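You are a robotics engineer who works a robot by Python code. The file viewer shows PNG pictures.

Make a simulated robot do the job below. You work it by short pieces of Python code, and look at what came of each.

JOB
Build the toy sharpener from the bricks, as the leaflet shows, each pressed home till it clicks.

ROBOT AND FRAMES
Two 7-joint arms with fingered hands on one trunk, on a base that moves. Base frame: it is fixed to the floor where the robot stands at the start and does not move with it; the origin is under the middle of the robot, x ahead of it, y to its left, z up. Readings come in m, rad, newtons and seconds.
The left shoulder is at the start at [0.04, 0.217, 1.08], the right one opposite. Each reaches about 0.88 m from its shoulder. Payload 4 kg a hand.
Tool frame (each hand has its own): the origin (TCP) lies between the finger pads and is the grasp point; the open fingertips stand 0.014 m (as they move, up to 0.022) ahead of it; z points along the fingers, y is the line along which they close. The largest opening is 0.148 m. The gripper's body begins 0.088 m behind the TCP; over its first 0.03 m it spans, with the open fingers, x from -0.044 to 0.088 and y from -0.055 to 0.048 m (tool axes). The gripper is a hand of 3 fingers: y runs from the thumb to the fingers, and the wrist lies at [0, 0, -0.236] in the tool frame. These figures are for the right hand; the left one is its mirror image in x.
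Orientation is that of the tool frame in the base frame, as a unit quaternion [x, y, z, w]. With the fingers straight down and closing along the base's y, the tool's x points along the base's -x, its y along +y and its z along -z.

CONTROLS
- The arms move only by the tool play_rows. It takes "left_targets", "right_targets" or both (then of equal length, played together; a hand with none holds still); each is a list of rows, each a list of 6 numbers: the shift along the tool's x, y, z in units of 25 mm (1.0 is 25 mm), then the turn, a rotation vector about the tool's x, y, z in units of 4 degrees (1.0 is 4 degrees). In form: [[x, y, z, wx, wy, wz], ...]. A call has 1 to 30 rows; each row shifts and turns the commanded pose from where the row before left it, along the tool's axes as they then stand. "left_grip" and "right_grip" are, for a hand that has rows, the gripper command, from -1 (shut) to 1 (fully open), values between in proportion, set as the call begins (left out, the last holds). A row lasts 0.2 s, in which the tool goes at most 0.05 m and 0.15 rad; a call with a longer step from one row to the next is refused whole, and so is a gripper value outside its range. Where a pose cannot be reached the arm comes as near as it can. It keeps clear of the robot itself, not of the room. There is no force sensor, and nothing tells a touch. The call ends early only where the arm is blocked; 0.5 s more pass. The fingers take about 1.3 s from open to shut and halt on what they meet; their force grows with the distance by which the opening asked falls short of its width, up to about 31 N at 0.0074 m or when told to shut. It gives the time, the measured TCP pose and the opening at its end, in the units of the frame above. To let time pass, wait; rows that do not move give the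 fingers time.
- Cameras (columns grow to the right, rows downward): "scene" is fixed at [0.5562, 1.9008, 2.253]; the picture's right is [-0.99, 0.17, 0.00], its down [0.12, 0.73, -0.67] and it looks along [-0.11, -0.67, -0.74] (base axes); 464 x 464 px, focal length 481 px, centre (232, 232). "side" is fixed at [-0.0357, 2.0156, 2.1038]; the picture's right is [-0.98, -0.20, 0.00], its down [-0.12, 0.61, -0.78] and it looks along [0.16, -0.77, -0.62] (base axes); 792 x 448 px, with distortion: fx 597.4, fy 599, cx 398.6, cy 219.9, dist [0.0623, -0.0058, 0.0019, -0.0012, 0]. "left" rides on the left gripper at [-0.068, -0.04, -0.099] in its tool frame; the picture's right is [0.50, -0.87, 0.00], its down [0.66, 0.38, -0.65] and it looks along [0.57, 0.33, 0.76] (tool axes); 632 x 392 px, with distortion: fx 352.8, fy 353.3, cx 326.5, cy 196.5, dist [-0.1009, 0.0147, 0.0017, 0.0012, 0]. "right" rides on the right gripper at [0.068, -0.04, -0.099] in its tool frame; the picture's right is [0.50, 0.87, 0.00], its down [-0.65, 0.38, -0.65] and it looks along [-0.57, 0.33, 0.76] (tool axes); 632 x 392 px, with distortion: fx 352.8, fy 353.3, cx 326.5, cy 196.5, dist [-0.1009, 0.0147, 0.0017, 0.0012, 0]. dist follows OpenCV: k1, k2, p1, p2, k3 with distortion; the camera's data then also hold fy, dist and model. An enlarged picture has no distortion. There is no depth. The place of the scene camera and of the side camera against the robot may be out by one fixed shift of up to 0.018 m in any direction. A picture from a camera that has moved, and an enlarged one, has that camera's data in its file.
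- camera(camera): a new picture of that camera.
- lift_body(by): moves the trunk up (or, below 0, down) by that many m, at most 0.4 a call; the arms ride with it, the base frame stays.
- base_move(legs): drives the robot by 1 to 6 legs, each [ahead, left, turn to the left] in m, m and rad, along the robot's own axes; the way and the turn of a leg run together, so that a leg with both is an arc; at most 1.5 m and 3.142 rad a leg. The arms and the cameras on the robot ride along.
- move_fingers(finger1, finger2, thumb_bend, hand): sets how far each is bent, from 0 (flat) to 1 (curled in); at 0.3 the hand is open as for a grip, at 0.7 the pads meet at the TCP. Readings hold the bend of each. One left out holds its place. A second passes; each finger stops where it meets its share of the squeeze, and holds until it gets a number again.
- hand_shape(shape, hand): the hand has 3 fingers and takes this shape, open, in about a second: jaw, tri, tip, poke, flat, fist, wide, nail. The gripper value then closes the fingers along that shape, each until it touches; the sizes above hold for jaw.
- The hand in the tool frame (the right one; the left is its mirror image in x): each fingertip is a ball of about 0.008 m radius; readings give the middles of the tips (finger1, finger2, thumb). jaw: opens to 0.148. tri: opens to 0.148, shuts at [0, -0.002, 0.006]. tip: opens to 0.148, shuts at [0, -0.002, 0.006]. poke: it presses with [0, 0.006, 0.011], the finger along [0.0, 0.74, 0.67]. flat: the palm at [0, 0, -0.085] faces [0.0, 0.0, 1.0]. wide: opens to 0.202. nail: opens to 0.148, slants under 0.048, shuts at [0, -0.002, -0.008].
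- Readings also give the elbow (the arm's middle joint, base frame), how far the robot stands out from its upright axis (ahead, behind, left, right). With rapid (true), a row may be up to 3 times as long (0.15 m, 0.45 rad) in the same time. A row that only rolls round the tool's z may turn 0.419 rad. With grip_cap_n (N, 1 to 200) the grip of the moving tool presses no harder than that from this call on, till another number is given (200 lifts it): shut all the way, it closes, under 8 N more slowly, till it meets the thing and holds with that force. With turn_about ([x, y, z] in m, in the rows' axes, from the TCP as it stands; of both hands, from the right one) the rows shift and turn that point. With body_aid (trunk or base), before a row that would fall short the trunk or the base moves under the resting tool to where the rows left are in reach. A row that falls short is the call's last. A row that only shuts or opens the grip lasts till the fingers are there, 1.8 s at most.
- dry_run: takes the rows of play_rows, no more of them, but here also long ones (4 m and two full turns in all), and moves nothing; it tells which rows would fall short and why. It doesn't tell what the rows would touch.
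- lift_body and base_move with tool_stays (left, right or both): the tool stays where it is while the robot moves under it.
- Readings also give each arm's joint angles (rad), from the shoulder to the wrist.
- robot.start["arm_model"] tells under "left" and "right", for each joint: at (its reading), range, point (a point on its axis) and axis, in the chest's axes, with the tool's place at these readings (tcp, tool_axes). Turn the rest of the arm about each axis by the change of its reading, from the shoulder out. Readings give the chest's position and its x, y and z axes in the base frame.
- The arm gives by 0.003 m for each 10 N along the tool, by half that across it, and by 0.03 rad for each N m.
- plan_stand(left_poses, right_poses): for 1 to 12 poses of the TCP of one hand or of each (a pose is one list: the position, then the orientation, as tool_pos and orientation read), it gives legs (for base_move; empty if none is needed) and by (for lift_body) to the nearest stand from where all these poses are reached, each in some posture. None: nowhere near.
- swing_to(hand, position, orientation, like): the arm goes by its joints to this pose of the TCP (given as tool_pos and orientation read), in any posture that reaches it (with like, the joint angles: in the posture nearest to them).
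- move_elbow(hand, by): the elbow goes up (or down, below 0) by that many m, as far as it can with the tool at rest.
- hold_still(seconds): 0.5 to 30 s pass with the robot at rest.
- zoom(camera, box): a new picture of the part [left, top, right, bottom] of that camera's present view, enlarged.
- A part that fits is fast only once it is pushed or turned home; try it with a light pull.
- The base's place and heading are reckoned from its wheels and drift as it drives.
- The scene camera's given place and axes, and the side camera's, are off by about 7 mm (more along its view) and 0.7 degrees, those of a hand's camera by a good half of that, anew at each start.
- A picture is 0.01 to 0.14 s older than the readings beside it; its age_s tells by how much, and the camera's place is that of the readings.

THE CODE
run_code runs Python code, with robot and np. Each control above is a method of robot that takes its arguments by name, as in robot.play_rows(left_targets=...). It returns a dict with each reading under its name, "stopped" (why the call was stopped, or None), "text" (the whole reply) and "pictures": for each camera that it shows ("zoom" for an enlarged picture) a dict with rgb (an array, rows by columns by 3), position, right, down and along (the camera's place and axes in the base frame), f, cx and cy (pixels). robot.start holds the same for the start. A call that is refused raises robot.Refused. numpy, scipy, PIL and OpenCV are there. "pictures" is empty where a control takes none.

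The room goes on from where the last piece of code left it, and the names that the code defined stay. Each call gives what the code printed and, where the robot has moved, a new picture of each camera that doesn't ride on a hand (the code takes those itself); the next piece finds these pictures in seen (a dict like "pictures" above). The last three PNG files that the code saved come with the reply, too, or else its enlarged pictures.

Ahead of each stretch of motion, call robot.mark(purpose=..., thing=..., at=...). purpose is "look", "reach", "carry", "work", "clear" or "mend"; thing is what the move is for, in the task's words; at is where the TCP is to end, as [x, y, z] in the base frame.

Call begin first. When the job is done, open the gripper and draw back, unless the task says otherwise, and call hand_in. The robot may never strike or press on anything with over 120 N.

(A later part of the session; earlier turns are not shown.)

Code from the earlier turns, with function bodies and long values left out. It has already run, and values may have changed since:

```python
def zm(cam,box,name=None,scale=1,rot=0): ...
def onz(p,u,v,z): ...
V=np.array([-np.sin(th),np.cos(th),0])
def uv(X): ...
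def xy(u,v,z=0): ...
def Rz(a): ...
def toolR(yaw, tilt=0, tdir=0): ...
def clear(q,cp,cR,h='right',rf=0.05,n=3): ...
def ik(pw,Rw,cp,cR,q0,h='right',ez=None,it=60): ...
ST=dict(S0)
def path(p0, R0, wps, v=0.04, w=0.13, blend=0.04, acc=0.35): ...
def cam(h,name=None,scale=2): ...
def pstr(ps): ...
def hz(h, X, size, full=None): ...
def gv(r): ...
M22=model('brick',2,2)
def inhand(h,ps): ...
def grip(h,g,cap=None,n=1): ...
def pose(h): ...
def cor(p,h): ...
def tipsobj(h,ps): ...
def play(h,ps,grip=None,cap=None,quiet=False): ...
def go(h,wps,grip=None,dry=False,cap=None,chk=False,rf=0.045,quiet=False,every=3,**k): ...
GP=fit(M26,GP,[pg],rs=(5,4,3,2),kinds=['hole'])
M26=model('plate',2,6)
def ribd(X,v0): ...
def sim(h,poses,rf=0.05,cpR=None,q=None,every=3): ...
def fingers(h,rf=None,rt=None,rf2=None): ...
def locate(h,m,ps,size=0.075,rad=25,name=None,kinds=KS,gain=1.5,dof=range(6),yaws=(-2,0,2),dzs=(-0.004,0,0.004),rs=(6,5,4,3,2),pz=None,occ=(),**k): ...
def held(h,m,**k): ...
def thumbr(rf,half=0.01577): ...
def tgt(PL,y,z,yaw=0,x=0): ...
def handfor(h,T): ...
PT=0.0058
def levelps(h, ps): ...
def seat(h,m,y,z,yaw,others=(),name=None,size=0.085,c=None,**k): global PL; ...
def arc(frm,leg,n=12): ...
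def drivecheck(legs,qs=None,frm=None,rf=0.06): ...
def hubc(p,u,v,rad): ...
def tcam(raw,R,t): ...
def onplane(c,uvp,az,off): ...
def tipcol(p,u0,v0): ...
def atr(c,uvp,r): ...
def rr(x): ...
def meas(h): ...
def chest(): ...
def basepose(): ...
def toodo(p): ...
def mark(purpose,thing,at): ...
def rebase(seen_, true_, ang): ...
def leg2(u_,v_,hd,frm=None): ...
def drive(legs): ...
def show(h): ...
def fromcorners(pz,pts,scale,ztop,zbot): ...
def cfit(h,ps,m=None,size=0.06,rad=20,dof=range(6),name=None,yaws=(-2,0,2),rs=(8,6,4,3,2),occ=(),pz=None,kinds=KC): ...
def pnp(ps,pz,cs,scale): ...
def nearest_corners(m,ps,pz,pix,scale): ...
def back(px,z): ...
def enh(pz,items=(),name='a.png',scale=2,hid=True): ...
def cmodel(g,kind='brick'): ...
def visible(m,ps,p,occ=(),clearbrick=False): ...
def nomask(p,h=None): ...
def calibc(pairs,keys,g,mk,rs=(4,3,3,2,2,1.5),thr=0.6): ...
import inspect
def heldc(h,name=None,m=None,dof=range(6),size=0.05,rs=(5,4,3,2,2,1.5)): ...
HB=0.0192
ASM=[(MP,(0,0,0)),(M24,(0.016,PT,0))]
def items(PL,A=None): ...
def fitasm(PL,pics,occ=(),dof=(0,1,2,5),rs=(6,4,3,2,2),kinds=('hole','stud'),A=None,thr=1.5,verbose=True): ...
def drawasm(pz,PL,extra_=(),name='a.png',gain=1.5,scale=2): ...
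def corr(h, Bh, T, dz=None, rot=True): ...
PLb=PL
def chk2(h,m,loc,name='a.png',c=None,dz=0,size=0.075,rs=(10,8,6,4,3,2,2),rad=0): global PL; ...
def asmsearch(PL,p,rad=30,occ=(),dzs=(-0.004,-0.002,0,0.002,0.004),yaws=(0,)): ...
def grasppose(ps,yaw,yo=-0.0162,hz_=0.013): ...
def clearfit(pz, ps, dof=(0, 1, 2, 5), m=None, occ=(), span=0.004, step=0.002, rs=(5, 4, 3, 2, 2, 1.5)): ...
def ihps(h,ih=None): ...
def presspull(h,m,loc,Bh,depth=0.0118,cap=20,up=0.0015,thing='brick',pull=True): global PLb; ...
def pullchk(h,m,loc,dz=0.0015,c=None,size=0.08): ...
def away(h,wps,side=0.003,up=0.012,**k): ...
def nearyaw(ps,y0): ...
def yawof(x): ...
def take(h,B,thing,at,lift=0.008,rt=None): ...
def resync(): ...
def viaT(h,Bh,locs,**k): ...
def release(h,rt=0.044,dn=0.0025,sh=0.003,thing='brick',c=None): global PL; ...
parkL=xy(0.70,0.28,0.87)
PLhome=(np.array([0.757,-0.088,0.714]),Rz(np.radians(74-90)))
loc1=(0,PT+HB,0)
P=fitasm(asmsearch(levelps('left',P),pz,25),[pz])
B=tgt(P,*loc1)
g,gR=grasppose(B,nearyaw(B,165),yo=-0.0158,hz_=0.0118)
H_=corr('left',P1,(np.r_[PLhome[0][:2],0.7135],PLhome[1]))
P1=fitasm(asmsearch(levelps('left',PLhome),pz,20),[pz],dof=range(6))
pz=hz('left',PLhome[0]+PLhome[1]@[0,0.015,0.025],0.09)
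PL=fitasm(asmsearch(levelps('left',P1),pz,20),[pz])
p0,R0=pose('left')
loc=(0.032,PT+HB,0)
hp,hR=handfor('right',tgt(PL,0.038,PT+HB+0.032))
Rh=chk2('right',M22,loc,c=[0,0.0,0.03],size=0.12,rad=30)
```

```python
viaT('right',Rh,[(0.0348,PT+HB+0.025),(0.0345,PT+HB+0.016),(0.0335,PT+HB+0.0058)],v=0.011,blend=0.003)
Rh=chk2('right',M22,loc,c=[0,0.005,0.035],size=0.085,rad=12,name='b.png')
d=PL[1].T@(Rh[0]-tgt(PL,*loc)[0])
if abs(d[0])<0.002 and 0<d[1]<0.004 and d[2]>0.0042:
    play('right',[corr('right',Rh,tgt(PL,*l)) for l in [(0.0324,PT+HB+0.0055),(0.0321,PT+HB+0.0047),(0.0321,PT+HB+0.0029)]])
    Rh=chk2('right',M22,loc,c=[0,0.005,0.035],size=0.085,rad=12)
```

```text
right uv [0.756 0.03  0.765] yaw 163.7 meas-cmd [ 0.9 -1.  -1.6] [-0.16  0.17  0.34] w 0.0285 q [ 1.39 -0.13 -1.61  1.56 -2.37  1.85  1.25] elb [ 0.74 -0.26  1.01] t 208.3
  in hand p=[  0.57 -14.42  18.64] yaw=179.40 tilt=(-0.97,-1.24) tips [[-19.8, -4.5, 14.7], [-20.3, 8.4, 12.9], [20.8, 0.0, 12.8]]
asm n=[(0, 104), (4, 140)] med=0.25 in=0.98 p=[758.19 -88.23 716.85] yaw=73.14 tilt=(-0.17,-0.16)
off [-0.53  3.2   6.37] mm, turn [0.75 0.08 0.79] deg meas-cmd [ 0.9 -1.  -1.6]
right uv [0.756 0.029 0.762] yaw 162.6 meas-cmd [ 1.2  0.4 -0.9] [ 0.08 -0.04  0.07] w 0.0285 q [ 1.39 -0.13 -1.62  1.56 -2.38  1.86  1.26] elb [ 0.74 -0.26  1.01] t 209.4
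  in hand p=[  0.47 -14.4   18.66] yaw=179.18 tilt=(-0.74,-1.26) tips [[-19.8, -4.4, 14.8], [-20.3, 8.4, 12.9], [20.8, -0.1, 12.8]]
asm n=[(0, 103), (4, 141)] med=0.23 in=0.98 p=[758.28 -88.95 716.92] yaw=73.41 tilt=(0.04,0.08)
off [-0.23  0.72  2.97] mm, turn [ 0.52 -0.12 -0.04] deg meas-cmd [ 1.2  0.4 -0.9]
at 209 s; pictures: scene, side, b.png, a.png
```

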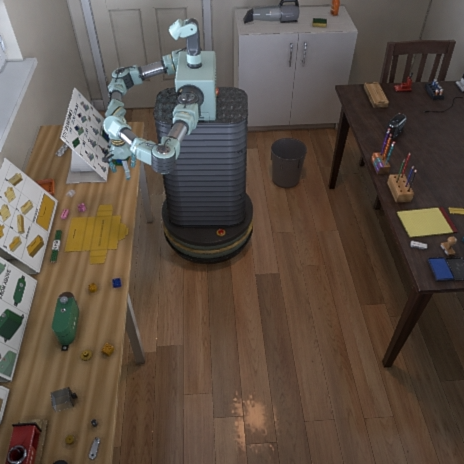

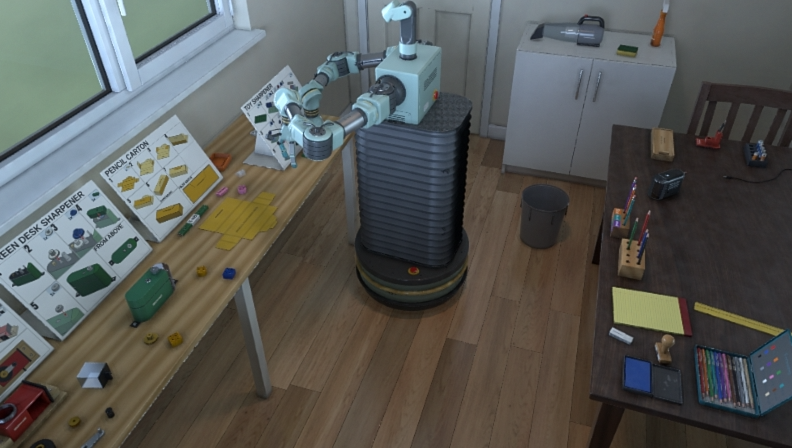

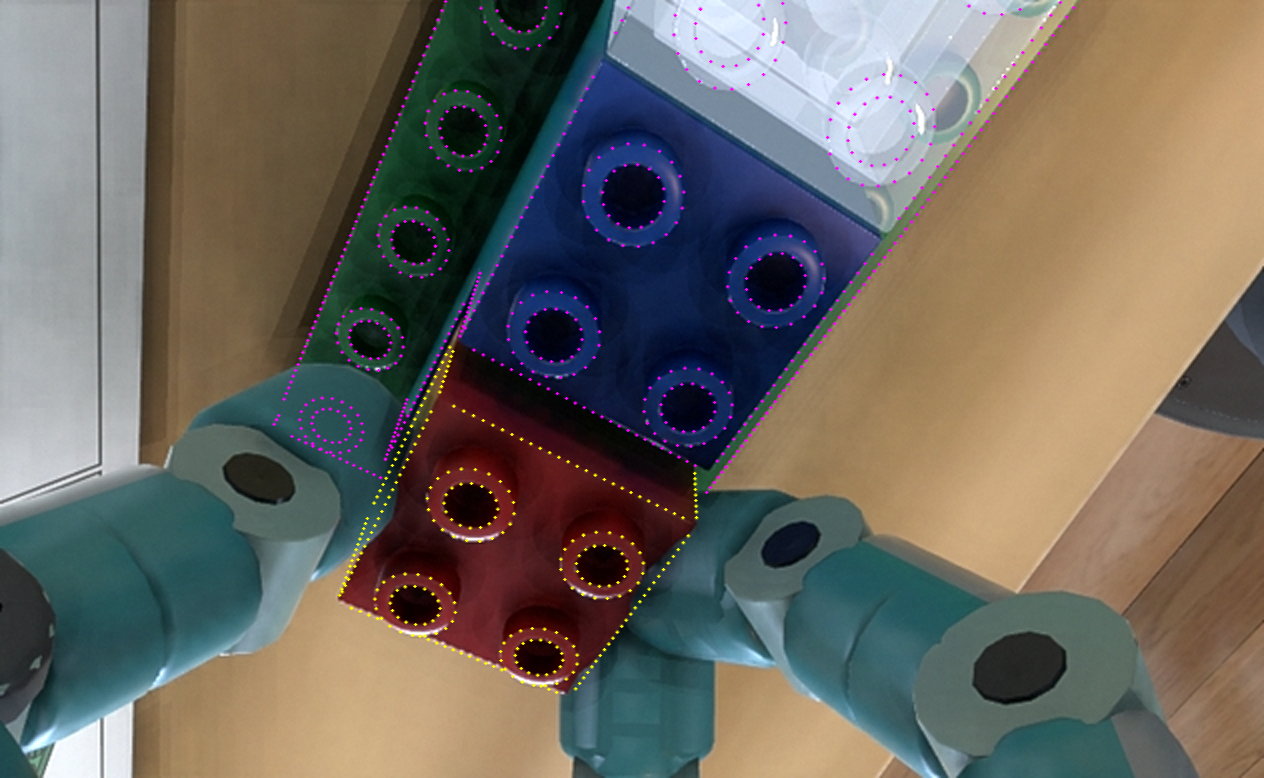

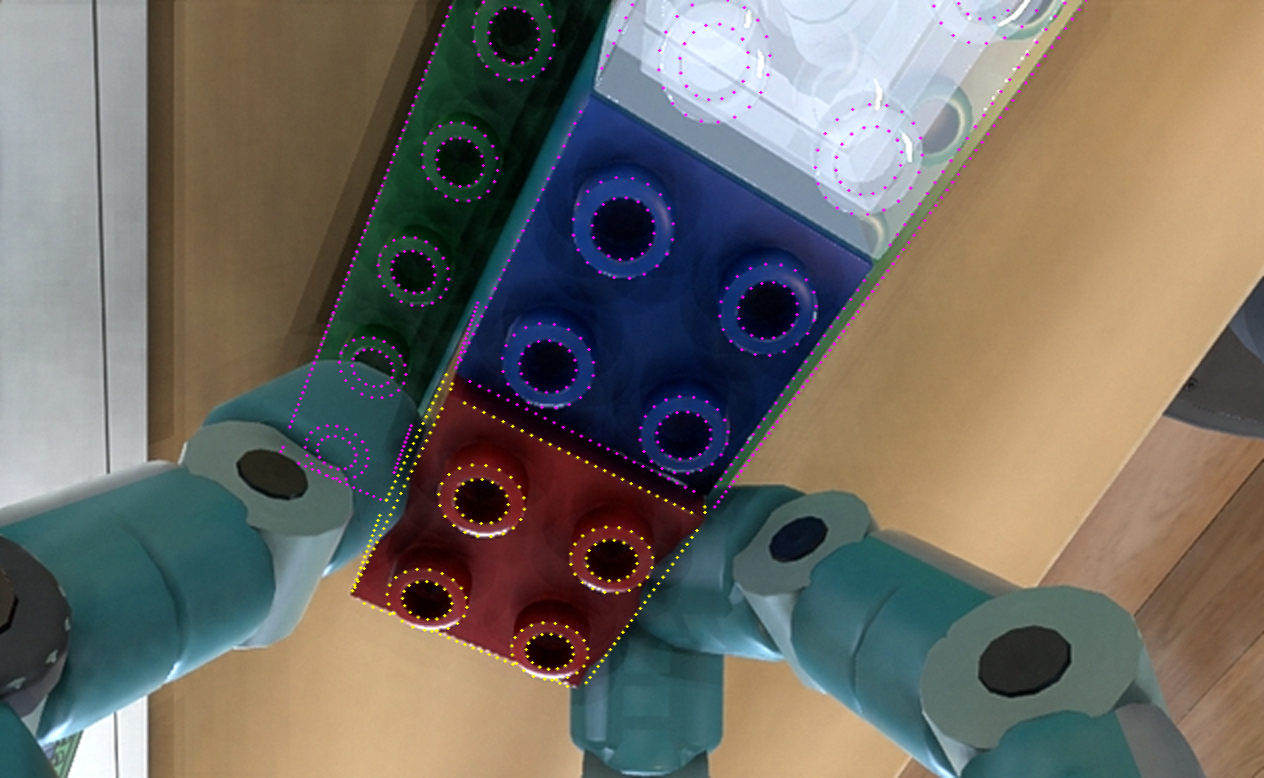

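```python
presspull('right',M22,loc,Rh,thing='red 2x2 brick')
P=pullchk('right',M22,loc,c=[0,0.005,0.037],size=0.085)
```

```text
pressed: meas-cmd [ 1.4 -1.2  5.4] [0.71, 0.7, 0.55]
right uv [0.755 0.028 0.761] yaw 162.5 meas-cmd [ 0.3 -0.2 -0.7] [ 0.18  0.03 -0.02] w 0.0291 q [ 1.38 -0.13 -1.62  1.56 -2.38  1.85  1.26] elb [ 0.74 -0.26  1.01] t 211.4
asm n=[(0, 103), (4, 141)] med=0.20 in=0.98 p=[757.98 -89.26 718.92] yaw=73.66 tilt=(0.32,-0.39)
plate rose by 2.00 mm
brick fit n=67 med=0.15 in=0.99  off [-0.2   0.6  -0.23] mm, turn [ 0.57 -0.4   0.05] deg
at 211 s; pictures: scene, side, a.png
```

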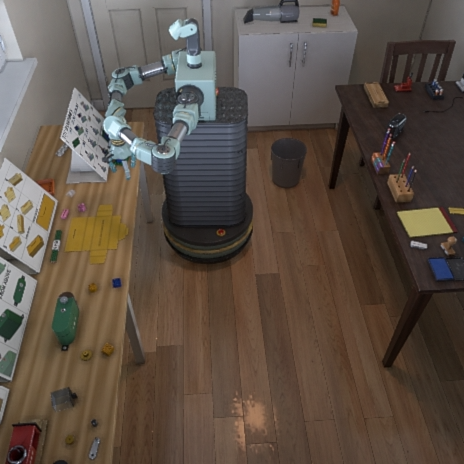

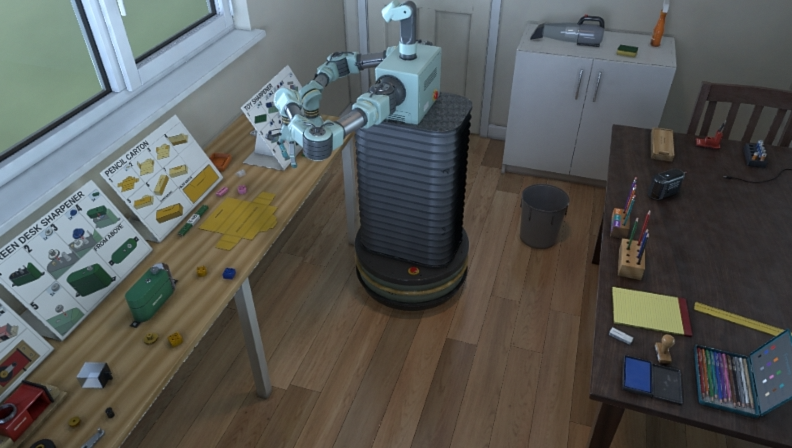

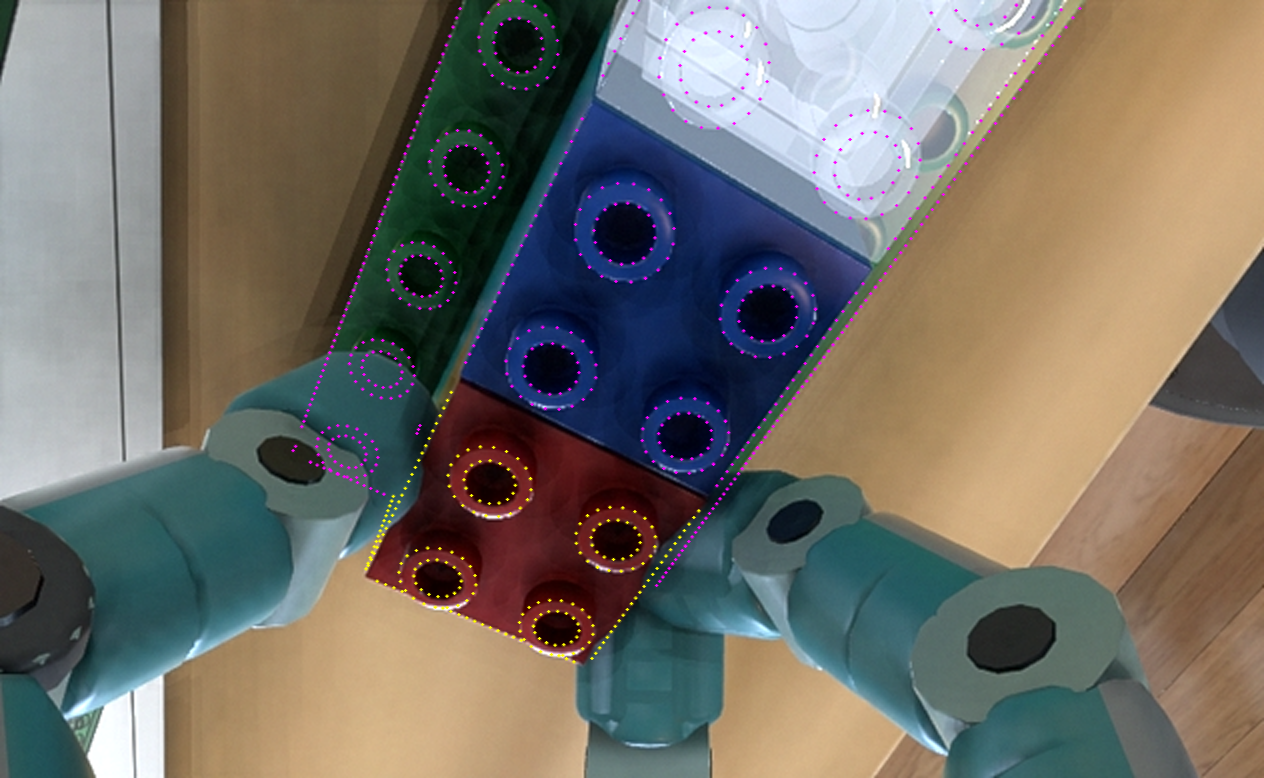

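```python
ASM.append((M22,loc))
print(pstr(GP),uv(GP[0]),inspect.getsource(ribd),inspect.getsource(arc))
bx,by,ba=basepose();cz=ST['chest position'][2];print(cz,ST['chest position'])
def relp(a,l,z,b=None):
    x,y,t=b or basepose();return np.array([x,y,0])+Rz(t)@[a,l,0]+[0,0,z]
p0,R0=pose('right')
for rl,yw in (((0.45,-0.22,1.05),95),((0.42,-0.28,1.05),85),((0.48,-0.30,1.05),80)):
    tp=relp(*rl)
    q=sim('right',path(p0,R0,[(p0+[0,0,0.06],R0),(tp,toolR(yw))]),0.046,every=100)
    l1=leg2(0.34,-0.50,35);f1=arc(basepose(),l1,20)[-1];l2=leg2(0.615,-0.625,90,frm=f1)
    drivecheck([l1,l2],qs={'right':q,'left':np.array(ST['left_joint angles'])},frm=basepose())
    f2=arc(f1,l2,20)[-1];print('   hand at end',uv(relp(*rl,b=list(f2))).round(3),l1,l2)
```

```text
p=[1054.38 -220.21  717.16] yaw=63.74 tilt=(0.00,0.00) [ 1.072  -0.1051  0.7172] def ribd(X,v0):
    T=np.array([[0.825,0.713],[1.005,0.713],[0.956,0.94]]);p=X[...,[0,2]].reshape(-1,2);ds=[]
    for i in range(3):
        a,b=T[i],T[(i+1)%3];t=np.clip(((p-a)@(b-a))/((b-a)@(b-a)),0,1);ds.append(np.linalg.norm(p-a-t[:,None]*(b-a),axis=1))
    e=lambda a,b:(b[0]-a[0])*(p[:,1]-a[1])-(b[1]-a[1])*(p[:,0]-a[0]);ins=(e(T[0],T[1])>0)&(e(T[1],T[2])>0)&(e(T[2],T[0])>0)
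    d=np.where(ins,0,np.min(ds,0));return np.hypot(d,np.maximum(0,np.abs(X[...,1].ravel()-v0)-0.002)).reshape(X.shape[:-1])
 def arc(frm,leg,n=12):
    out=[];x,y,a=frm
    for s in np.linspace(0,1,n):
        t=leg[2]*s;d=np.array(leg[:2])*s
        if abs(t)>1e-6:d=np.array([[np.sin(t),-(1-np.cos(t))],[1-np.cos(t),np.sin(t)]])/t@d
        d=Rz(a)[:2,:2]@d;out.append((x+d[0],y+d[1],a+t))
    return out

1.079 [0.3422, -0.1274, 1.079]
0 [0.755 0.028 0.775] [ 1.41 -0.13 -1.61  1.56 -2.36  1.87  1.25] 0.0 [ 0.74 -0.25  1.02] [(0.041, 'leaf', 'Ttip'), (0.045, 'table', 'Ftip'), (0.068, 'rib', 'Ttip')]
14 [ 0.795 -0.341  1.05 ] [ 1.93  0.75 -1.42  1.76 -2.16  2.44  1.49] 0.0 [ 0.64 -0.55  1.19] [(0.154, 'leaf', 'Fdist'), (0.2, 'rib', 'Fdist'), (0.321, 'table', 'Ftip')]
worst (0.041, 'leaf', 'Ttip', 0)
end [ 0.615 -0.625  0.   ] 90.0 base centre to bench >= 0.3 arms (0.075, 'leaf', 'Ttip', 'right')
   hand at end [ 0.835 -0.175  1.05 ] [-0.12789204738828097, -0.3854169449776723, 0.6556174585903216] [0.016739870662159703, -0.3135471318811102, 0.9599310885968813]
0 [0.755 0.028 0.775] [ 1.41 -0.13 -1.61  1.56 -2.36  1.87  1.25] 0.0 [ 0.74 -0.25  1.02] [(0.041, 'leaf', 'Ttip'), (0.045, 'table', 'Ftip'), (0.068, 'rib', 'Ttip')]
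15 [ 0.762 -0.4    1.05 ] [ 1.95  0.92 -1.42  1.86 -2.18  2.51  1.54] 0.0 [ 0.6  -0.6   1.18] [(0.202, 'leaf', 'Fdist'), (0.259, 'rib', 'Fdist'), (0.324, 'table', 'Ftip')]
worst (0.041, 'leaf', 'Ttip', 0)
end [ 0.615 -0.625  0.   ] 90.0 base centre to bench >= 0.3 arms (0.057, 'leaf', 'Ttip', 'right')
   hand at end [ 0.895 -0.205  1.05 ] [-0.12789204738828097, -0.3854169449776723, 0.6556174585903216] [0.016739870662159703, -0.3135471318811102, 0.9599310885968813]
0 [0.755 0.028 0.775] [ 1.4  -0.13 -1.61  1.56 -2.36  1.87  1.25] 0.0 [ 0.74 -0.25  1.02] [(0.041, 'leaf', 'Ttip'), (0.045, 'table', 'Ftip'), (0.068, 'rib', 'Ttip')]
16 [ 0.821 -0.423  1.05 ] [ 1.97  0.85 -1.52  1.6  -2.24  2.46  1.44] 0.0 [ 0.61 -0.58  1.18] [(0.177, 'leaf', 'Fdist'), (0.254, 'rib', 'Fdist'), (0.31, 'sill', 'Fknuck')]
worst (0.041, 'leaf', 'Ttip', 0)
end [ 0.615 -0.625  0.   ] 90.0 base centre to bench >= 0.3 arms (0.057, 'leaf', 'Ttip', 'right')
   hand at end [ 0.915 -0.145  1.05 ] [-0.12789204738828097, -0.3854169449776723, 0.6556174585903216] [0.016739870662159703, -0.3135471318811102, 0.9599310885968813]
at 211 s; pictures: none, as the robot has not moved
```

```python
tpR=relp(0.50,-0.33,1.05)
q=sim('right',path(p0,R0,[(p0+[0,0,0.06],R0),(xy(0.78,-0.2,0.93),toolR(110)),(tpR,toolR(61.5))]),0.046,every=4)
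drivecheck([l1,l2],qs={'right':q,'left':np.array(ST['left_joint angles'])},frm=basepose())
cpR=(np.array([f2[0],f2[1],1.079]),Rz(f2[2]))
t2=relp(0.50,-0.33,1.05,b=list(f2));print(uv(t2))
gR=toolR(153.7);g=np.r_[GP[0][:2],0.7146+0.0145]+gR[:,1]*0.0055
wps=[(xy(1.085,-0.11,1.04),gR),(xy(1.08,-0.105,0.80),gR),(g,gR)]
q2=sim('right',path(t2,gR,wps),0.036,cpR=cpR,q=q,every=2)
```

```text
0 [0.755 0.028 0.775] [ 1.41 -0.13 -1.61  1.56 -2.36  1.87  1.25] 0.0 [ 0.74 -0.25  1.02] [(0.041, 'leaf', 'Ttip'), (0.045, 'table', 'Ftip'), (0.068, 'rib', 'Ttip')]
4 [ 0.764 -0.051  0.859] [ 1.53  0.08 -1.47  1.77 -2.3   2.05  1.47] 0.0 [ 0.75 -0.33  1.07] [(0.079, 'leaf', 'Ttip'), (0.121, 'rib', 'Tknuck'), (0.129, 'table', 'Ftip')]
8 [ 0.778 -0.178  0.919] [ 1.6   0.4  -1.35  1.92 -2.26  2.22  1.73] 0.0 [ 0.73 -0.45  1.1 ] [(0.11, 'leaf', 'Ttip'), (0.118, 'rib', 'Ftip'), (0.19, 'table', 'Ftip')]
12 [ 0.807 -0.314  0.984] [ 1.73  0.7  -1.35  1.83 -2.23  2.35  1.75] 0.0 [ 0.67 -0.54  1.14] [(0.104, 'leaf', 'Fdist'), (0.145, 'rib', 'Fdist'), (0.255, 'table', 'Ftip')]
16 [ 0.837 -0.441  1.044] [ 1.94  0.85 -1.5   1.52 -2.3   2.48  1.63] 0.0 [ 0.62 -0.58  1.18] [(0.192, 'leaf', 'Fdist'), (0.276, 'rib', 'Fdist'), (0.288, 'sill', 'Fknuck')]
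17 [ 0.84  -0.453  1.05 ] [ 1.96  0.86 -1.53  1.48 -2.31  2.5   1.61] 0.0 [ 0.61 -0.58  1.18] [(0.205, 'leaf', 'Fdist'), (0.286, 'sill', 'Fknuck'), (0.29, 'rib', 'Fdist')]
worst (0.041, 'leaf', 'Ttip', 0)
end [ 0.615 -0.625  0.   ] 90.0 base centre to bench >= 0.3 arms (0.057, 'leaf', 'Ftip', 'right')
[ 0.945 -0.125  1.05 ]
0 [ 0.958 -0.124  1.049] [ 1.96  0.86 -1.54  1.45 -2.32  2.49  1.58] 0.0 [ 1.09 -0.35  1.18] [(0.057, 'leaf', 'Ttip'), (0.095, 'wall', 'elbow'), (0.1, 'rib', 'Ftip')]
2 [ 1.021 -0.117  1.045] [ 2.    0.91 -1.63  1.32 -2.34  2.46  1.4 ] 0.0 [ 1.1  -0.37  1.18] [(0.053, 'leaf', 'Ftip'), (0.08, 'wall', 'elbow'), (0.101, 'rib', 'Ftip')]
4 [ 1.079 -0.11   1.024] [ 1.98  0.96 -1.68  1.19 -2.34  2.4   1.25] 0.0 [ 1.11 -0.37  1.17] [(0.057, 'sill', 'Tknuck'), (0.07, 'wall', 'elbow'), (0.075, 'leaf', 'Fdist')]
6 [ 1.083 -0.108  0.954] [ 1.79  1.02 -1.57  1.28 -2.31  2.24  1.39] 0.0 [ 1.13 -0.38  1.13] [(0.043, 'sill', 'Tknuck'), (0.051, 'leaf', 'Fknuck'), (0.057, 'wall', 'elbow')]
8 [ 1.082 -0.107  0.879] [ 1.59  1.04 -1.49  1.33 -2.27  2.06  1.52] 0.0 [ 1.13 -0.38  1.09] [(0.016, 'sill', 'elbow'), (0.051, 'wall', 'elbow'), (0.057, 'leaf', 'hand')]
10 [ 1.079 -0.105  0.804] [ 1.41  1.03 -1.45  1.33 -2.24  1.87  1.62] 0.0 [ 1.13 -0.38  1.05] [(-0.002, 'sill', 'elbow'), (0.05, 'rib', 'Fknuck'), (0.053, 'wall', 'elbow')]
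12 [ 1.069 -0.103  0.742] [ 1.27  1.   -1.42  1.3  -2.23  1.72  1.69] 0.0 [ 1.12 -0.37  1.02] [(0.003, 'sill', 'elbow'), (0.013, 'table', 'Ttip'), (0.032, 'rib', 'Fknuck')]
13 [ 1.067 -0.103  0.729] [ 1.24  0.98 -1.41  1.29 -2.23  1.7   1.71] 0.0 [ 1.12 -0.37  1.01] [(0.0, 'table', 'Ttip'), (0.006, 'sill', 'elbow'), (0.029, 'rib', 'Fknuck')]
worst (-0.002, 'sill', 'elbow', 10)
at 211 s; pictures: none, as the robot has not moved
```

```python
qtrav=q
def scan(bu,bv,hd=90,rl=(0.50,-0.33,1.05),q0=None,yaw=153.7):
    b=list(xy(bu,bv)[:2])+[np.radians(hd-6.2)];cp=np.array([b[0],b[1],1.079]);cR=Rz(b[2]);t2=relp(*rl,b=b);q=np.array(qtrav if q0 is None else q0);w={}
    for p,R in path(t2,toolR(61.5+hd+2.6),[(xy(1.085,-0.11,1.04),gR),(xy(1.08,-0.105,0.80),gR),(g,gR)]):
        q,e,el=ik(p,R,cp,cR,q,'right')
        for d,k,n in clear(q,cp,cR,'right',0.036,7):
            if k!='table' and (k not in w or d<w[k][0]): w[k]=(d,n)
    print(bu,bv,hd,{k:v for k,v in w.items() if v[0]<0.06},'e',round(e,4),q.round(2))
for bu in (0.54,0.57,0.60):
    for bv in (-0.62,-0.66): scan(bu,bv)
scan(0.57,-0.62,80);scan(0.60,-0.63,80)
```

```text
0.54 -0.62 90 {'leaf': (0.035, 'fore'), 'rib': (0.029, 'Fknuck'), 'sill': (0.042, 'Tknuck')} e 0.0 [ 1.28  1.02 -1.46  1.08 -2.13  1.64  1.48]
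0.54 -0.66 90 {'leaf': (0.012, 'fore'), 'rib': (0.029, 'Fknuck'), 'sill': (0.043, 'Tknuck')} e 0.0 [ 1.3   0.86 -1.44  0.79 -2.15  1.67  1.33]
0.57 -0.62 90 {'leaf': (0.042, 'fore'), 'rib': (0.029, 'Fknuck'), 'sill': (0.036, 'elbow')} e 0.0 [ 1.26  1.02 -1.45  1.18 -2.17  1.66  1.59]
0.57 -0.66 90 {'leaf': (0.032, 'fore'), 'rib': (0.029, 'Fknuck'), 'sill': (0.043, 'Tknuck')} e 0.0 [ 1.28  0.88 -1.42  0.93 -2.18  1.69  1.45]
0.6 -0.62 90 {'leaf': (0.042, 'fore'), 'rib': (0.029, 'Fknuck'), 'sill': (0.009, 'elbow')} e 0.0 [ 1.25  1.01 -1.43  1.27 -2.2   1.68  1.68]
0.6 -0.66 90 {'leaf': (0.042, 'fore'), 'rib': (0.029, 'Fknuck'), 'sill': (0.036, 'elbow')} e 0.0 [ 1.27  0.88 -1.41  1.04 -2.22  1.71  1.55]
0.57 -0.62 80 {'leaf': (0.034, 'fore'), 'rib': (0.029, 'Fknuck'), 'sill': (0.043, 'Tknuck')} e 0.0 [ 1.3   0.71 -1.41  0.95 -2.26  1.73  1.45]
0.6 -0.63 80 {'leaf': (0.042, 'fore'), 'rib': (0.029, 'Fknuck'), 'sill': (0.04, 'elbow')} e 0.0 [ 1.29  0.68 -1.4   0.99 -2.29  1.75  1.51]
at 211 s; pictures: none, as the robot has not moved
```

```python
def release(h,r=0.046,dn=0.0025,thing='brick',c=None,size=0.09):
    global PL
    p0,R0=pose(h);mark('clear',thing,p0-[0,0,dn])
    if dn: play(h,[(p0-[0,0,dn],R0)],quiet=True)
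    grip(h,gv(r))
    P=levelps(h,PLb);pz=hz(h,P[0]+P[1]@(c if c is not None else [0,0,0.03]),size)
    PL=fitasm(asmsearch(P,pz,20),[pz]);print(uv(PL[0]));release.pz=pz
    assert ST[h+'_width']>0.05,'fingers not open'
release('right',thing='red 2x2 brick',c=[0,0.005,0.037]);drawasm(release.pz,PL,[],'a.png')
mark('reach','grey 2x6 plate',tpR)
p0,R0=pose('right')
go('right',[(p0+[0,0,0.06],R0),(xy(0.78,-0.2,0.93),toolR(115)),(tpR,toolR(66))],grip=gv(0.038),v=0.045,blend=0.05) if False else None
ps_=path(p0,R0,[(p0+[0,0,0.06],R0),(xy(0.78,-0.2,0.93),toolR(115)),(tpR,toolR(66))],v=0.045,blend=0.04)
play('right',ps_)
l1=leg2(0.34,-0.50,35);f1=arc(basepose(),l1,20)[-1];l2=leg2(0.585,-0.632,85,frm=f1);print(l1,l2)
drivecheck([l1,l2],frm=basepose())
```

```text
t 213.9 w 0.0759 [0.5, 0.5, 0.49] [[0.0388, 0.0232, 0.0065], [-0.04, 0.0237, 0.0055], [-0.0001, -0.0469, 0.0056]] []
asm n=[(0, 111), (4, 142), (5, 143)] med=0.36 in=0.94 p=[758.47 -89.72 716.72] yaw=73.24 tilt=(-0.03,0.18)
[ 0.7637 -0.0073  0.7167]
right uv [ 0.84  -0.454  1.051] yaw 66.0 meas-cmd [ 0.6 -0.6  1.1] [0.25 0.06 0.02] w 0.0762 q [ 2.    0.86 -1.57  1.48 -2.27  2.48  1.55] elb [ 0.61 -0.58  1.19] t 217.9
[-0.12799205169487968, -0.3853978356759681, 0.6556174585903216] [0.008450240203005098, -0.2872031007543947, 0.8726646259971647]
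end [ 0.585 -0.632  0.   ] 85.0 base centre to bench >= 0.313 arms (0.064, 'leaf', 'Ftip', 'right')
at 218 s; pictures: scene, side, a.png
```

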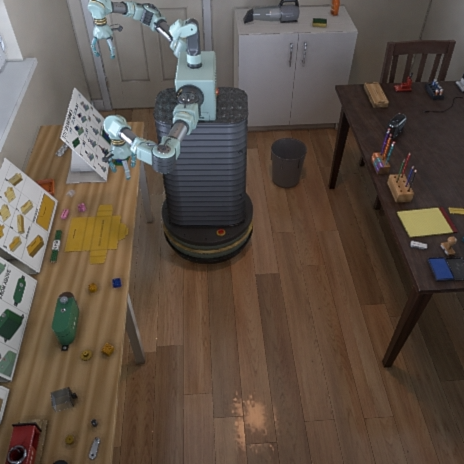

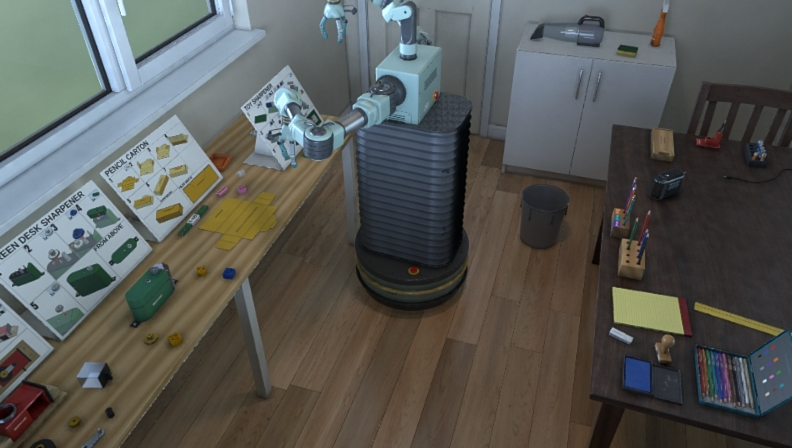

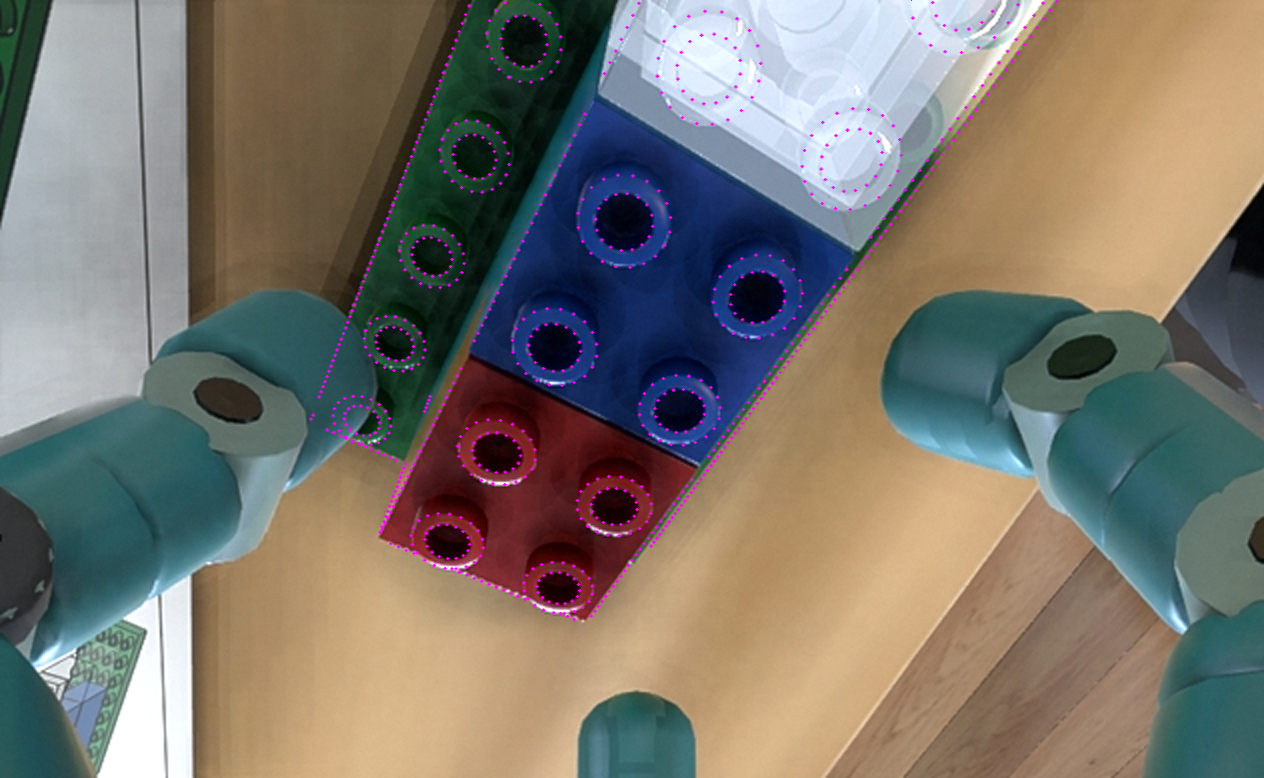

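```python
f=rebase(PL[0],PL[0]-[0.002,0.010,0],0);PL=f(PL)
l1=leg2(0.34,-0.50,35);f1=arc(basepose(),l1,20)[-1];l2=leg2(0.585,-0.632,85,frm=f1)
mark('reach','grey 2x6 plate',xy(0.955,-0.16,1.05))
drive([l1,l2]);resync();show('right')
p=cor(cam('right'),'right');enh(p,[(M26,GP)],'a.png',2)
```

```text
base [ 0.586 -0.643  0.   ] 84.0 [] t 222.8
right uv [ 0.972 -0.184  1.053] yaw 152.4 meas-cmd [0.  0.  2.6] [-0.22  0.14  0.  ] w 0.0762 q [ 2.    0.86 -1.57  1.49 -2.27  2.48  1.55] elb [ 1.09 -0.42  1.19] t 222.8
at 223 s; pictures: scene, side, a.png
```

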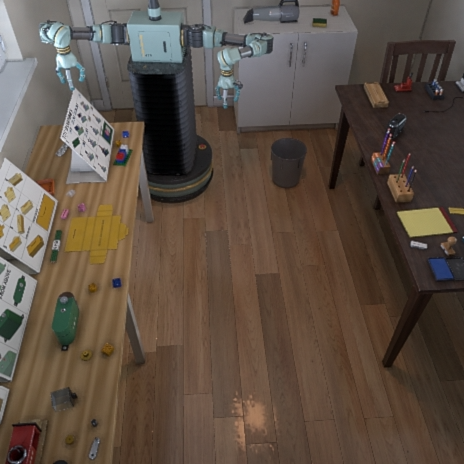

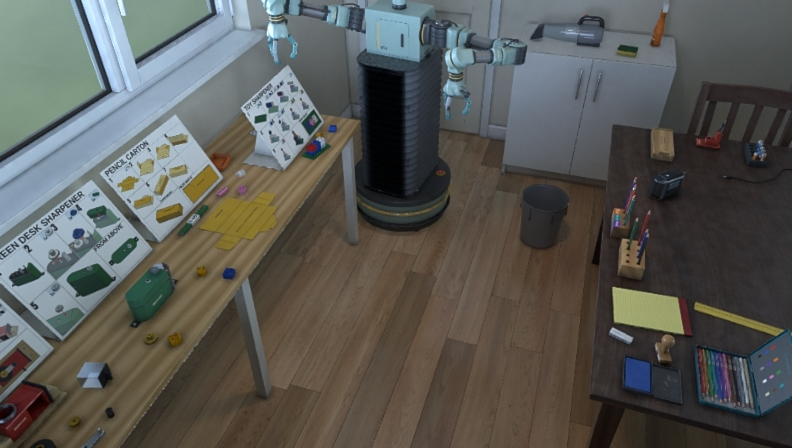

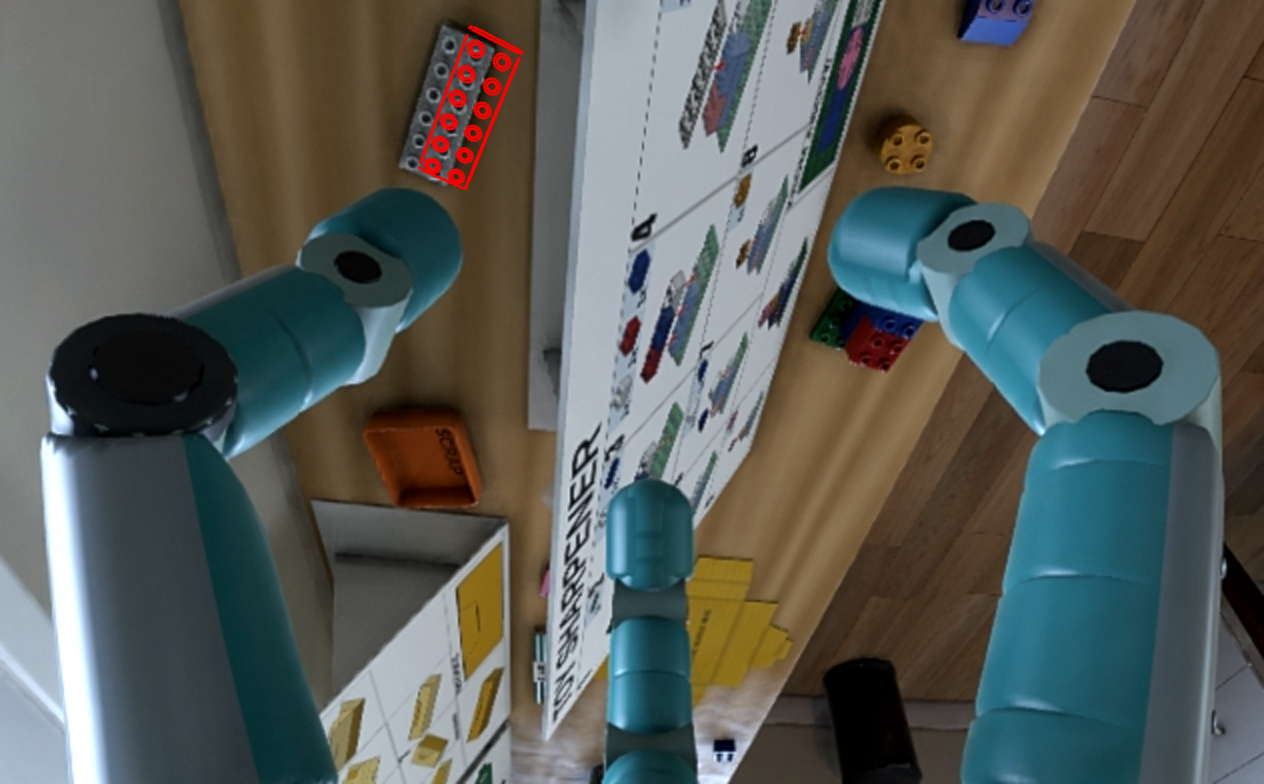

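```python
GP0=(np.r_[GP[0][:2],0.7146],GP[1])
X=np.array([onz(p,a/2,b/2,0.7146+0.0058) for a,b in((441,25),(493,49),(441,182),(399,166))]);c=X.mean(0);print(uv(c))
Gs=locate('right',M26,levelps('right',(np.r_[c[:2],0.7146],GP[1])),size=0.14,rad=12,yaws=(-3,0,3),dzs=(0,),dof=(0,1,5),name='a.png',kinds=['hole','top'])
print(uv(onz(p,587/2,2/2,0.978)),uv(onz(p,545/2,738/2,0.978)),uv(onz(p,540/2,2/2,0.716)),uv(onz(p,530/2,428/2,0.716)))
```

```text
[ 1.0878 -0.1051  0.7204]
fit n=402 med=0.26 in=0.84 p=[1069.35 -220.98  713.47] yaw=65.34 tilt=(-0.13,-0.22)
[ 0.9921 -0.2306  0.978 ] [0.9836 0.1575 0.978 ] [ 1.0321 -0.1729  0.716 ] [1.0239 0.1617 0.716 ]
at 223 s; pictures: a.png
```

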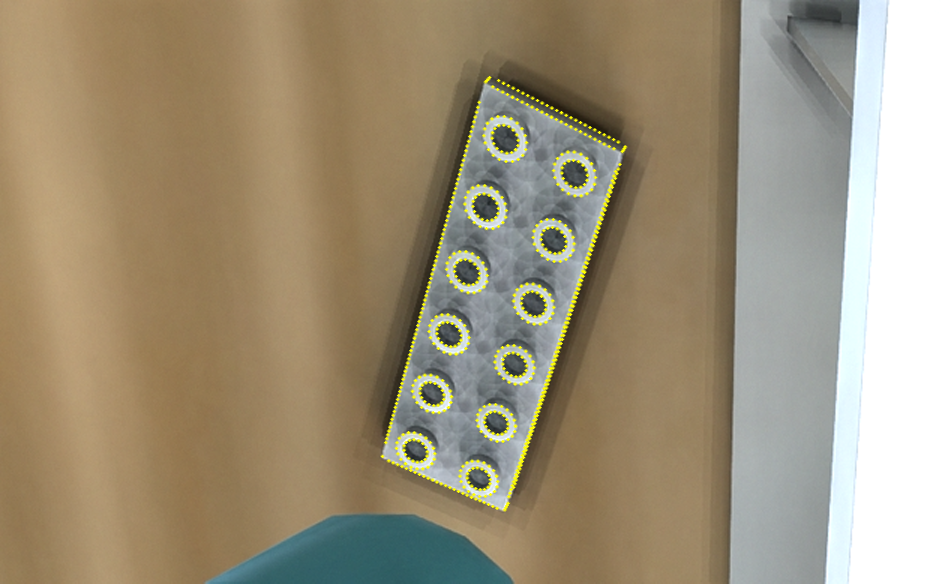

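```python
f=rebase(Gs[0],GP[0],np.radians(-1.4));Gs=f(Gs);Gs=(np.r_[Gs[0][:2],0.7146],Gs[1]);print(pstr(Gs),uv(np.r_[basepose()[:2],0]),np.degrees(basepose()[2])+6.2)
gR=toolR(nearyaw(Gs,155));g=Gs[0]+[0,0,0.0145]+gR[:,1]*0.0055
p0,R0=pose('right')
wps=[(xy(1.085,-0.13,1.045),gR),(xy(1.08,-0.105,0.85),gR),(g+[0,0,0.03],gR),(g,gR)]
q2=sim('right',path(p0,R0,wps),0.038,every=2)
```

```text
p=[1054.38 -220.21  714.6 ] yaw=63.94 tilt=(-0.14,-0.22) [ 0.558  -0.6315  0.    ] 82.55251371243587
0 [ 0.967 -0.177  1.05 ] [ 2.    0.85 -1.59  1.42 -2.28  2.45  1.49] 0.0 [ 1.06 -0.42  1.19] [(0.057, 'leaf', 'Ftip'), (0.099, 'rib', 'Ftip'), (0.122, 'wall', 'elbow')]
2 [ 1.027 -0.153  1.047] [ 2.02  0.83 -1.69  1.16 -2.29  2.41  1.24] 0.0 [ 1.06 -0.42  1.19] [(0.057, 'leaf', 'Ftip'), (0.1, 'rib', 'Ftip'), (0.114, 'sill', 'Tknuck')]
4 [ 1.08  -0.129  1.028] [ 1.97  0.76 -1.74  0.86 -2.28  2.33  1.02] 0.0 [ 1.04 -0.39  1.18] [(0.057, 'sill', 'Tknuck'), (0.077, 'leaf', 'Fdist'), (0.103, 'wall', 'Tknuck')]
6 [ 1.083 -0.119  0.957] [ 1.81  0.8  -1.64  0.93 -2.26  2.18  1.15] 0.0 [ 1.05 -0.39  1.14] [(0.042, 'sill', 'Tknuck'), (0.05, 'leaf', 'Fknuck'), (0.083, 'rib', 'Fdist')]
8 [ 1.081 -0.109  0.881] [ 1.63  0.81 -1.56  0.95 -2.24  2.02  1.26] 0.0 [ 1.05 -0.39  1.1 ] [(0.056, 'leaf', 'hand'), (0.064, 'rib', 'Fknuck'), (0.064, 'sill', 'hand')]
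10 [ 1.074 -0.104  0.806] [ 1.47  0.79 -1.5   0.95 -2.22  1.86  1.35] 0.0 [ 1.05 -0.38  1.05] [(0.045, 'rib', 'Fknuck'), (0.057, 'sill', 'cap'), (0.059, 'leaf', 'hand')]
12 [ 1.067 -0.103  0.742] [ 1.34  0.76 -1.46  0.91 -2.2   1.73  1.4 ] 0.0 [ 1.04 -0.38  1.02] [(0.013, 'table', 'Ttip'), (0.03, 'leaf', 'fore'), (0.03, 'rib', 'Fknuck')]
13 [ 1.067 -0.103  0.729] [ 1.32  0.75 -1.45  0.89 -2.2   1.7   1.4 ] 0.0 [ 1.04 -0.38  1.01] [(0.0, 'table', 'Ttip'), (0.025, 'leaf', 'fore'), (0.028, 'rib', 'Fknuck')]
worst (0.025, 'leaf', 'fore', 13)
at 223 s; pictures: none, as the robot has not moved
```

```python
mark('reach','grey 2x6 plate',g)
go('right',wps[:3],grip=gv(0.036),v=0.04,blend=0.04)
Gs=locate('right',M26,levelps('right',Gs),size=0.10,rad=25,yaws=(-2,0,2),dzs=(-0.003,0,0.003),dof=(0,1,2,5),name='a.png',kinds=['hole','stud'])
print(ST['right_fingertips'],tipsobj('right',Gs).tolist())
zm('scene',[20,0,160,190],'b.png',1);
```

```text
right uv [ 1.065 -0.102  0.761] yaw 153.7 meas-cmd [-1.4  1.3  1.6] [-0.27  0.24 -0.22] w 0.0554 q [ 1.4   0.79 -1.49  0.97 -2.19  1.76  1.43] elb [ 1.05 -0.39  1.03] t 226.5
fit n=430 med=0.13 in=0.99 p=[1054.32 -221.7   714.13] yaw=64.22 tilt=(-0.23,-0.28)
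[[0.0314, 0.0173, 0.0063], [-0.0314, 0.0177, 0.0059], [0.0008, -0.0365, 0.0061]] [[-23.5, -29.7, 38.9], [-23.6, 33.1, 38.9], [30.5, 0.6, 38.8]]
at 227 s; pictures: scene, side, a.png, b.png
```

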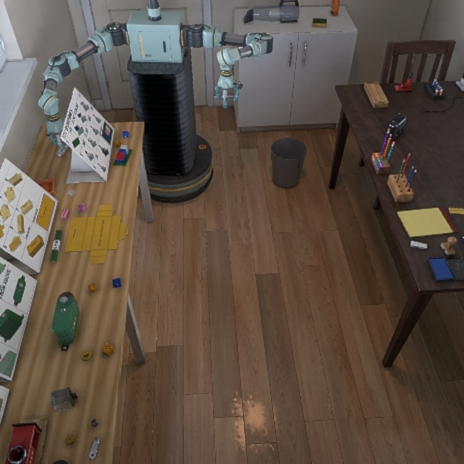

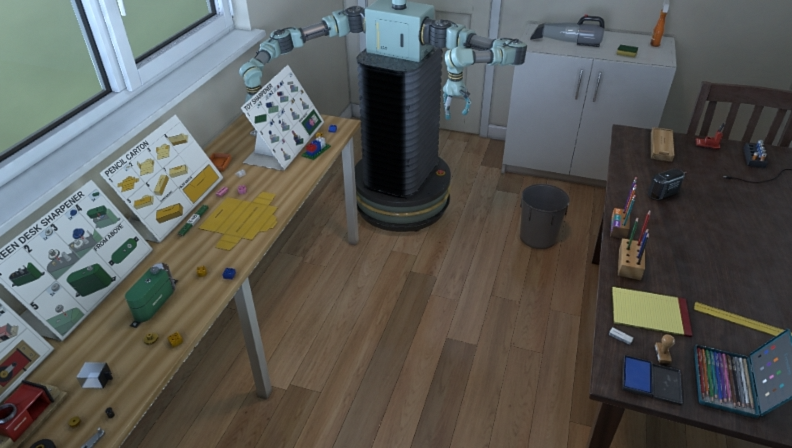

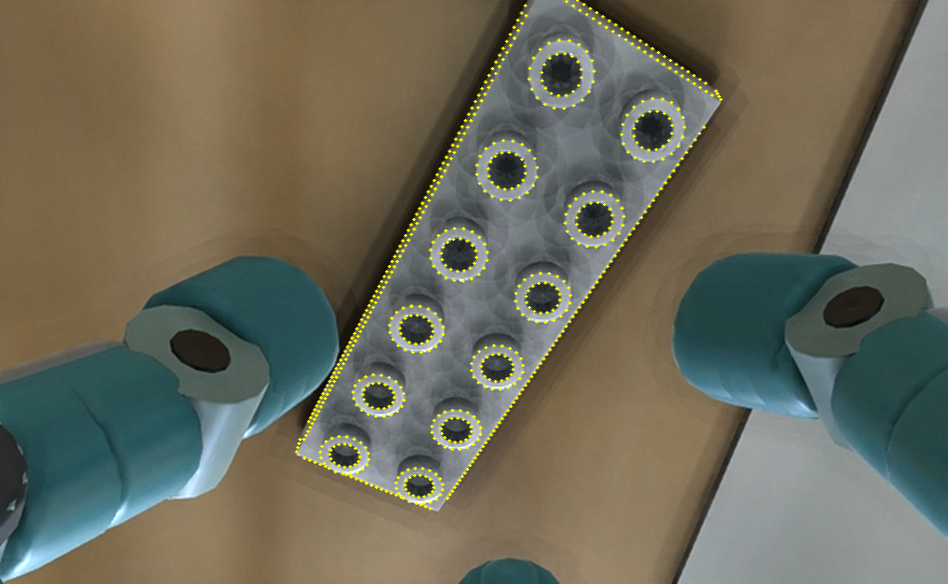

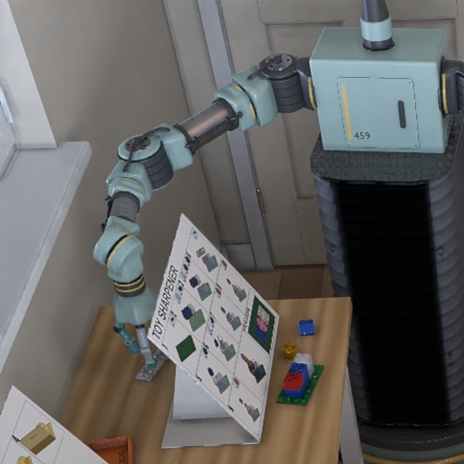

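```python
gR=toolR(nearyaw(Gs,155));g=Gs[0]+[0,0,0.0146]+gR[:,1]*0.0090
go('right',[(g+[0,0,0.014],gR),(g,gR)],v=0.011,blend=0.005)
Gs=locate('right',M26,levelps('right',Gs),size=0.09,rad=15,yaws=(0,),dzs=(-0.002,0,0.002),dof=(0,1,2,5),name='a.png',kinds=['hole','stud'])
print(pstr(inhand('right',Gs)),tipsobj('right',Gs).tolist())
```

```text
right uv [ 1.062 -0.104  0.731] yaw 154.4 meas-cmd [-1.6 -0.1  2.1] [-0.43  0.27  0.16] w 0.0554 q [ 1.33  0.77 -1.48  0.95 -2.18  1.7   1.44] elb [ 1.04 -0.38  1.02] t 228.0
fit n=432 med=0.16 in=1.00 p=[1054.   -220.49  714.33] yaw=63.97 tilt=(-0.28,-0.43)
p=[-0.95 -8.19 14.39] yaw=180.26 tilt=(0.51,0.06) [[-25.3, -32.4, 8.4], [-26.0, 30.4, 8.2], [28.3, -1.5, 8.3]]
at 228 s; pictures: scene, side, a.png
```

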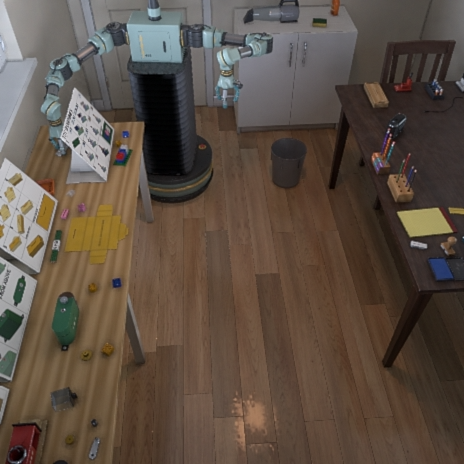

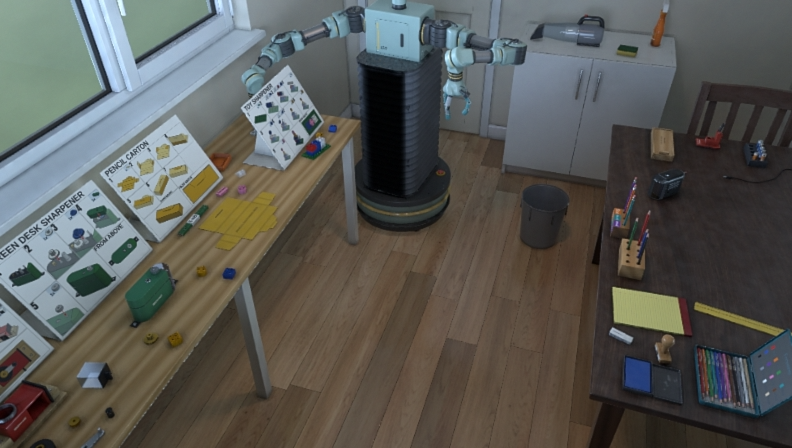

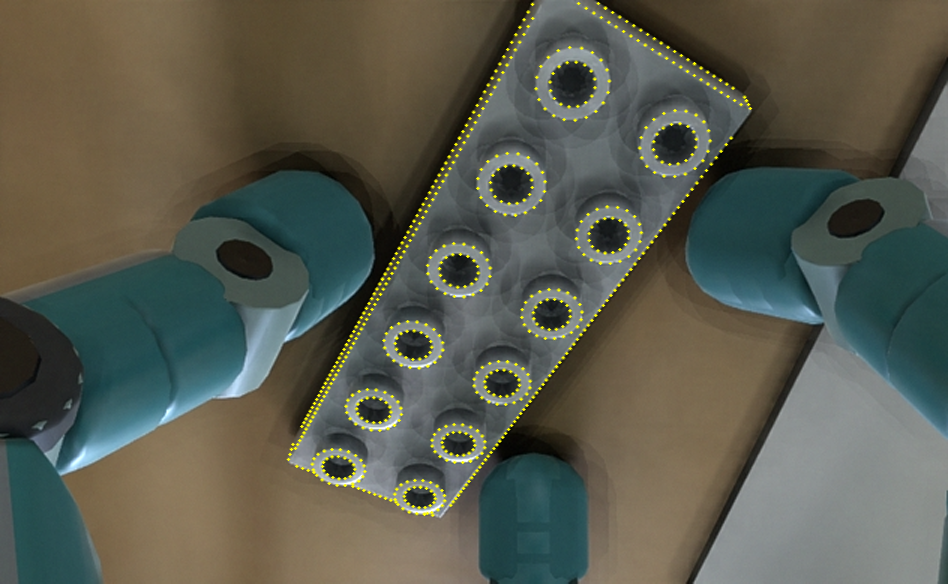

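```python
p0,R0=pose('right')
play('right',[(p0-[0,0,0.0004],R0)]*4,grip=gv(0.027),cap=10,quiet=True)
print(ST['right_fingertips'],ST['right_width'],ST['right_bend'])
Gs=locate('right',M26,levelps('right',Gs),size=0.09,rad=15,yaws=(0,),dzs=(-0.002,0,0.002),name='a.png',kinds=['hole','stud'])
print(pstr(inhand('right',Gs)),tipsobj('right',Gs).tolist())
```

```text
[[0.0187, 0.0127, 0.004], [-0.0206, 0.0137, 0.0045], [0.0002, -0.0281, 0.0054]] 0.0402 [0.62, 0.62, 0.59]
fit n=405 med=0.17 in=0.98 p=[1052.29 -220.23  713.75] yaw=64.33 tilt=(-0.36,-0.38)
p=[-0.44 -6.54 14.58] yaw=179.90 tilt=(0.50,0.16) [[-19.2, -19.0, 10.8], [-20.2, 20.3, 10.0], [21.6, -0.6, 9.1]]
at 230 s; pictures: scene, side, a.png
```

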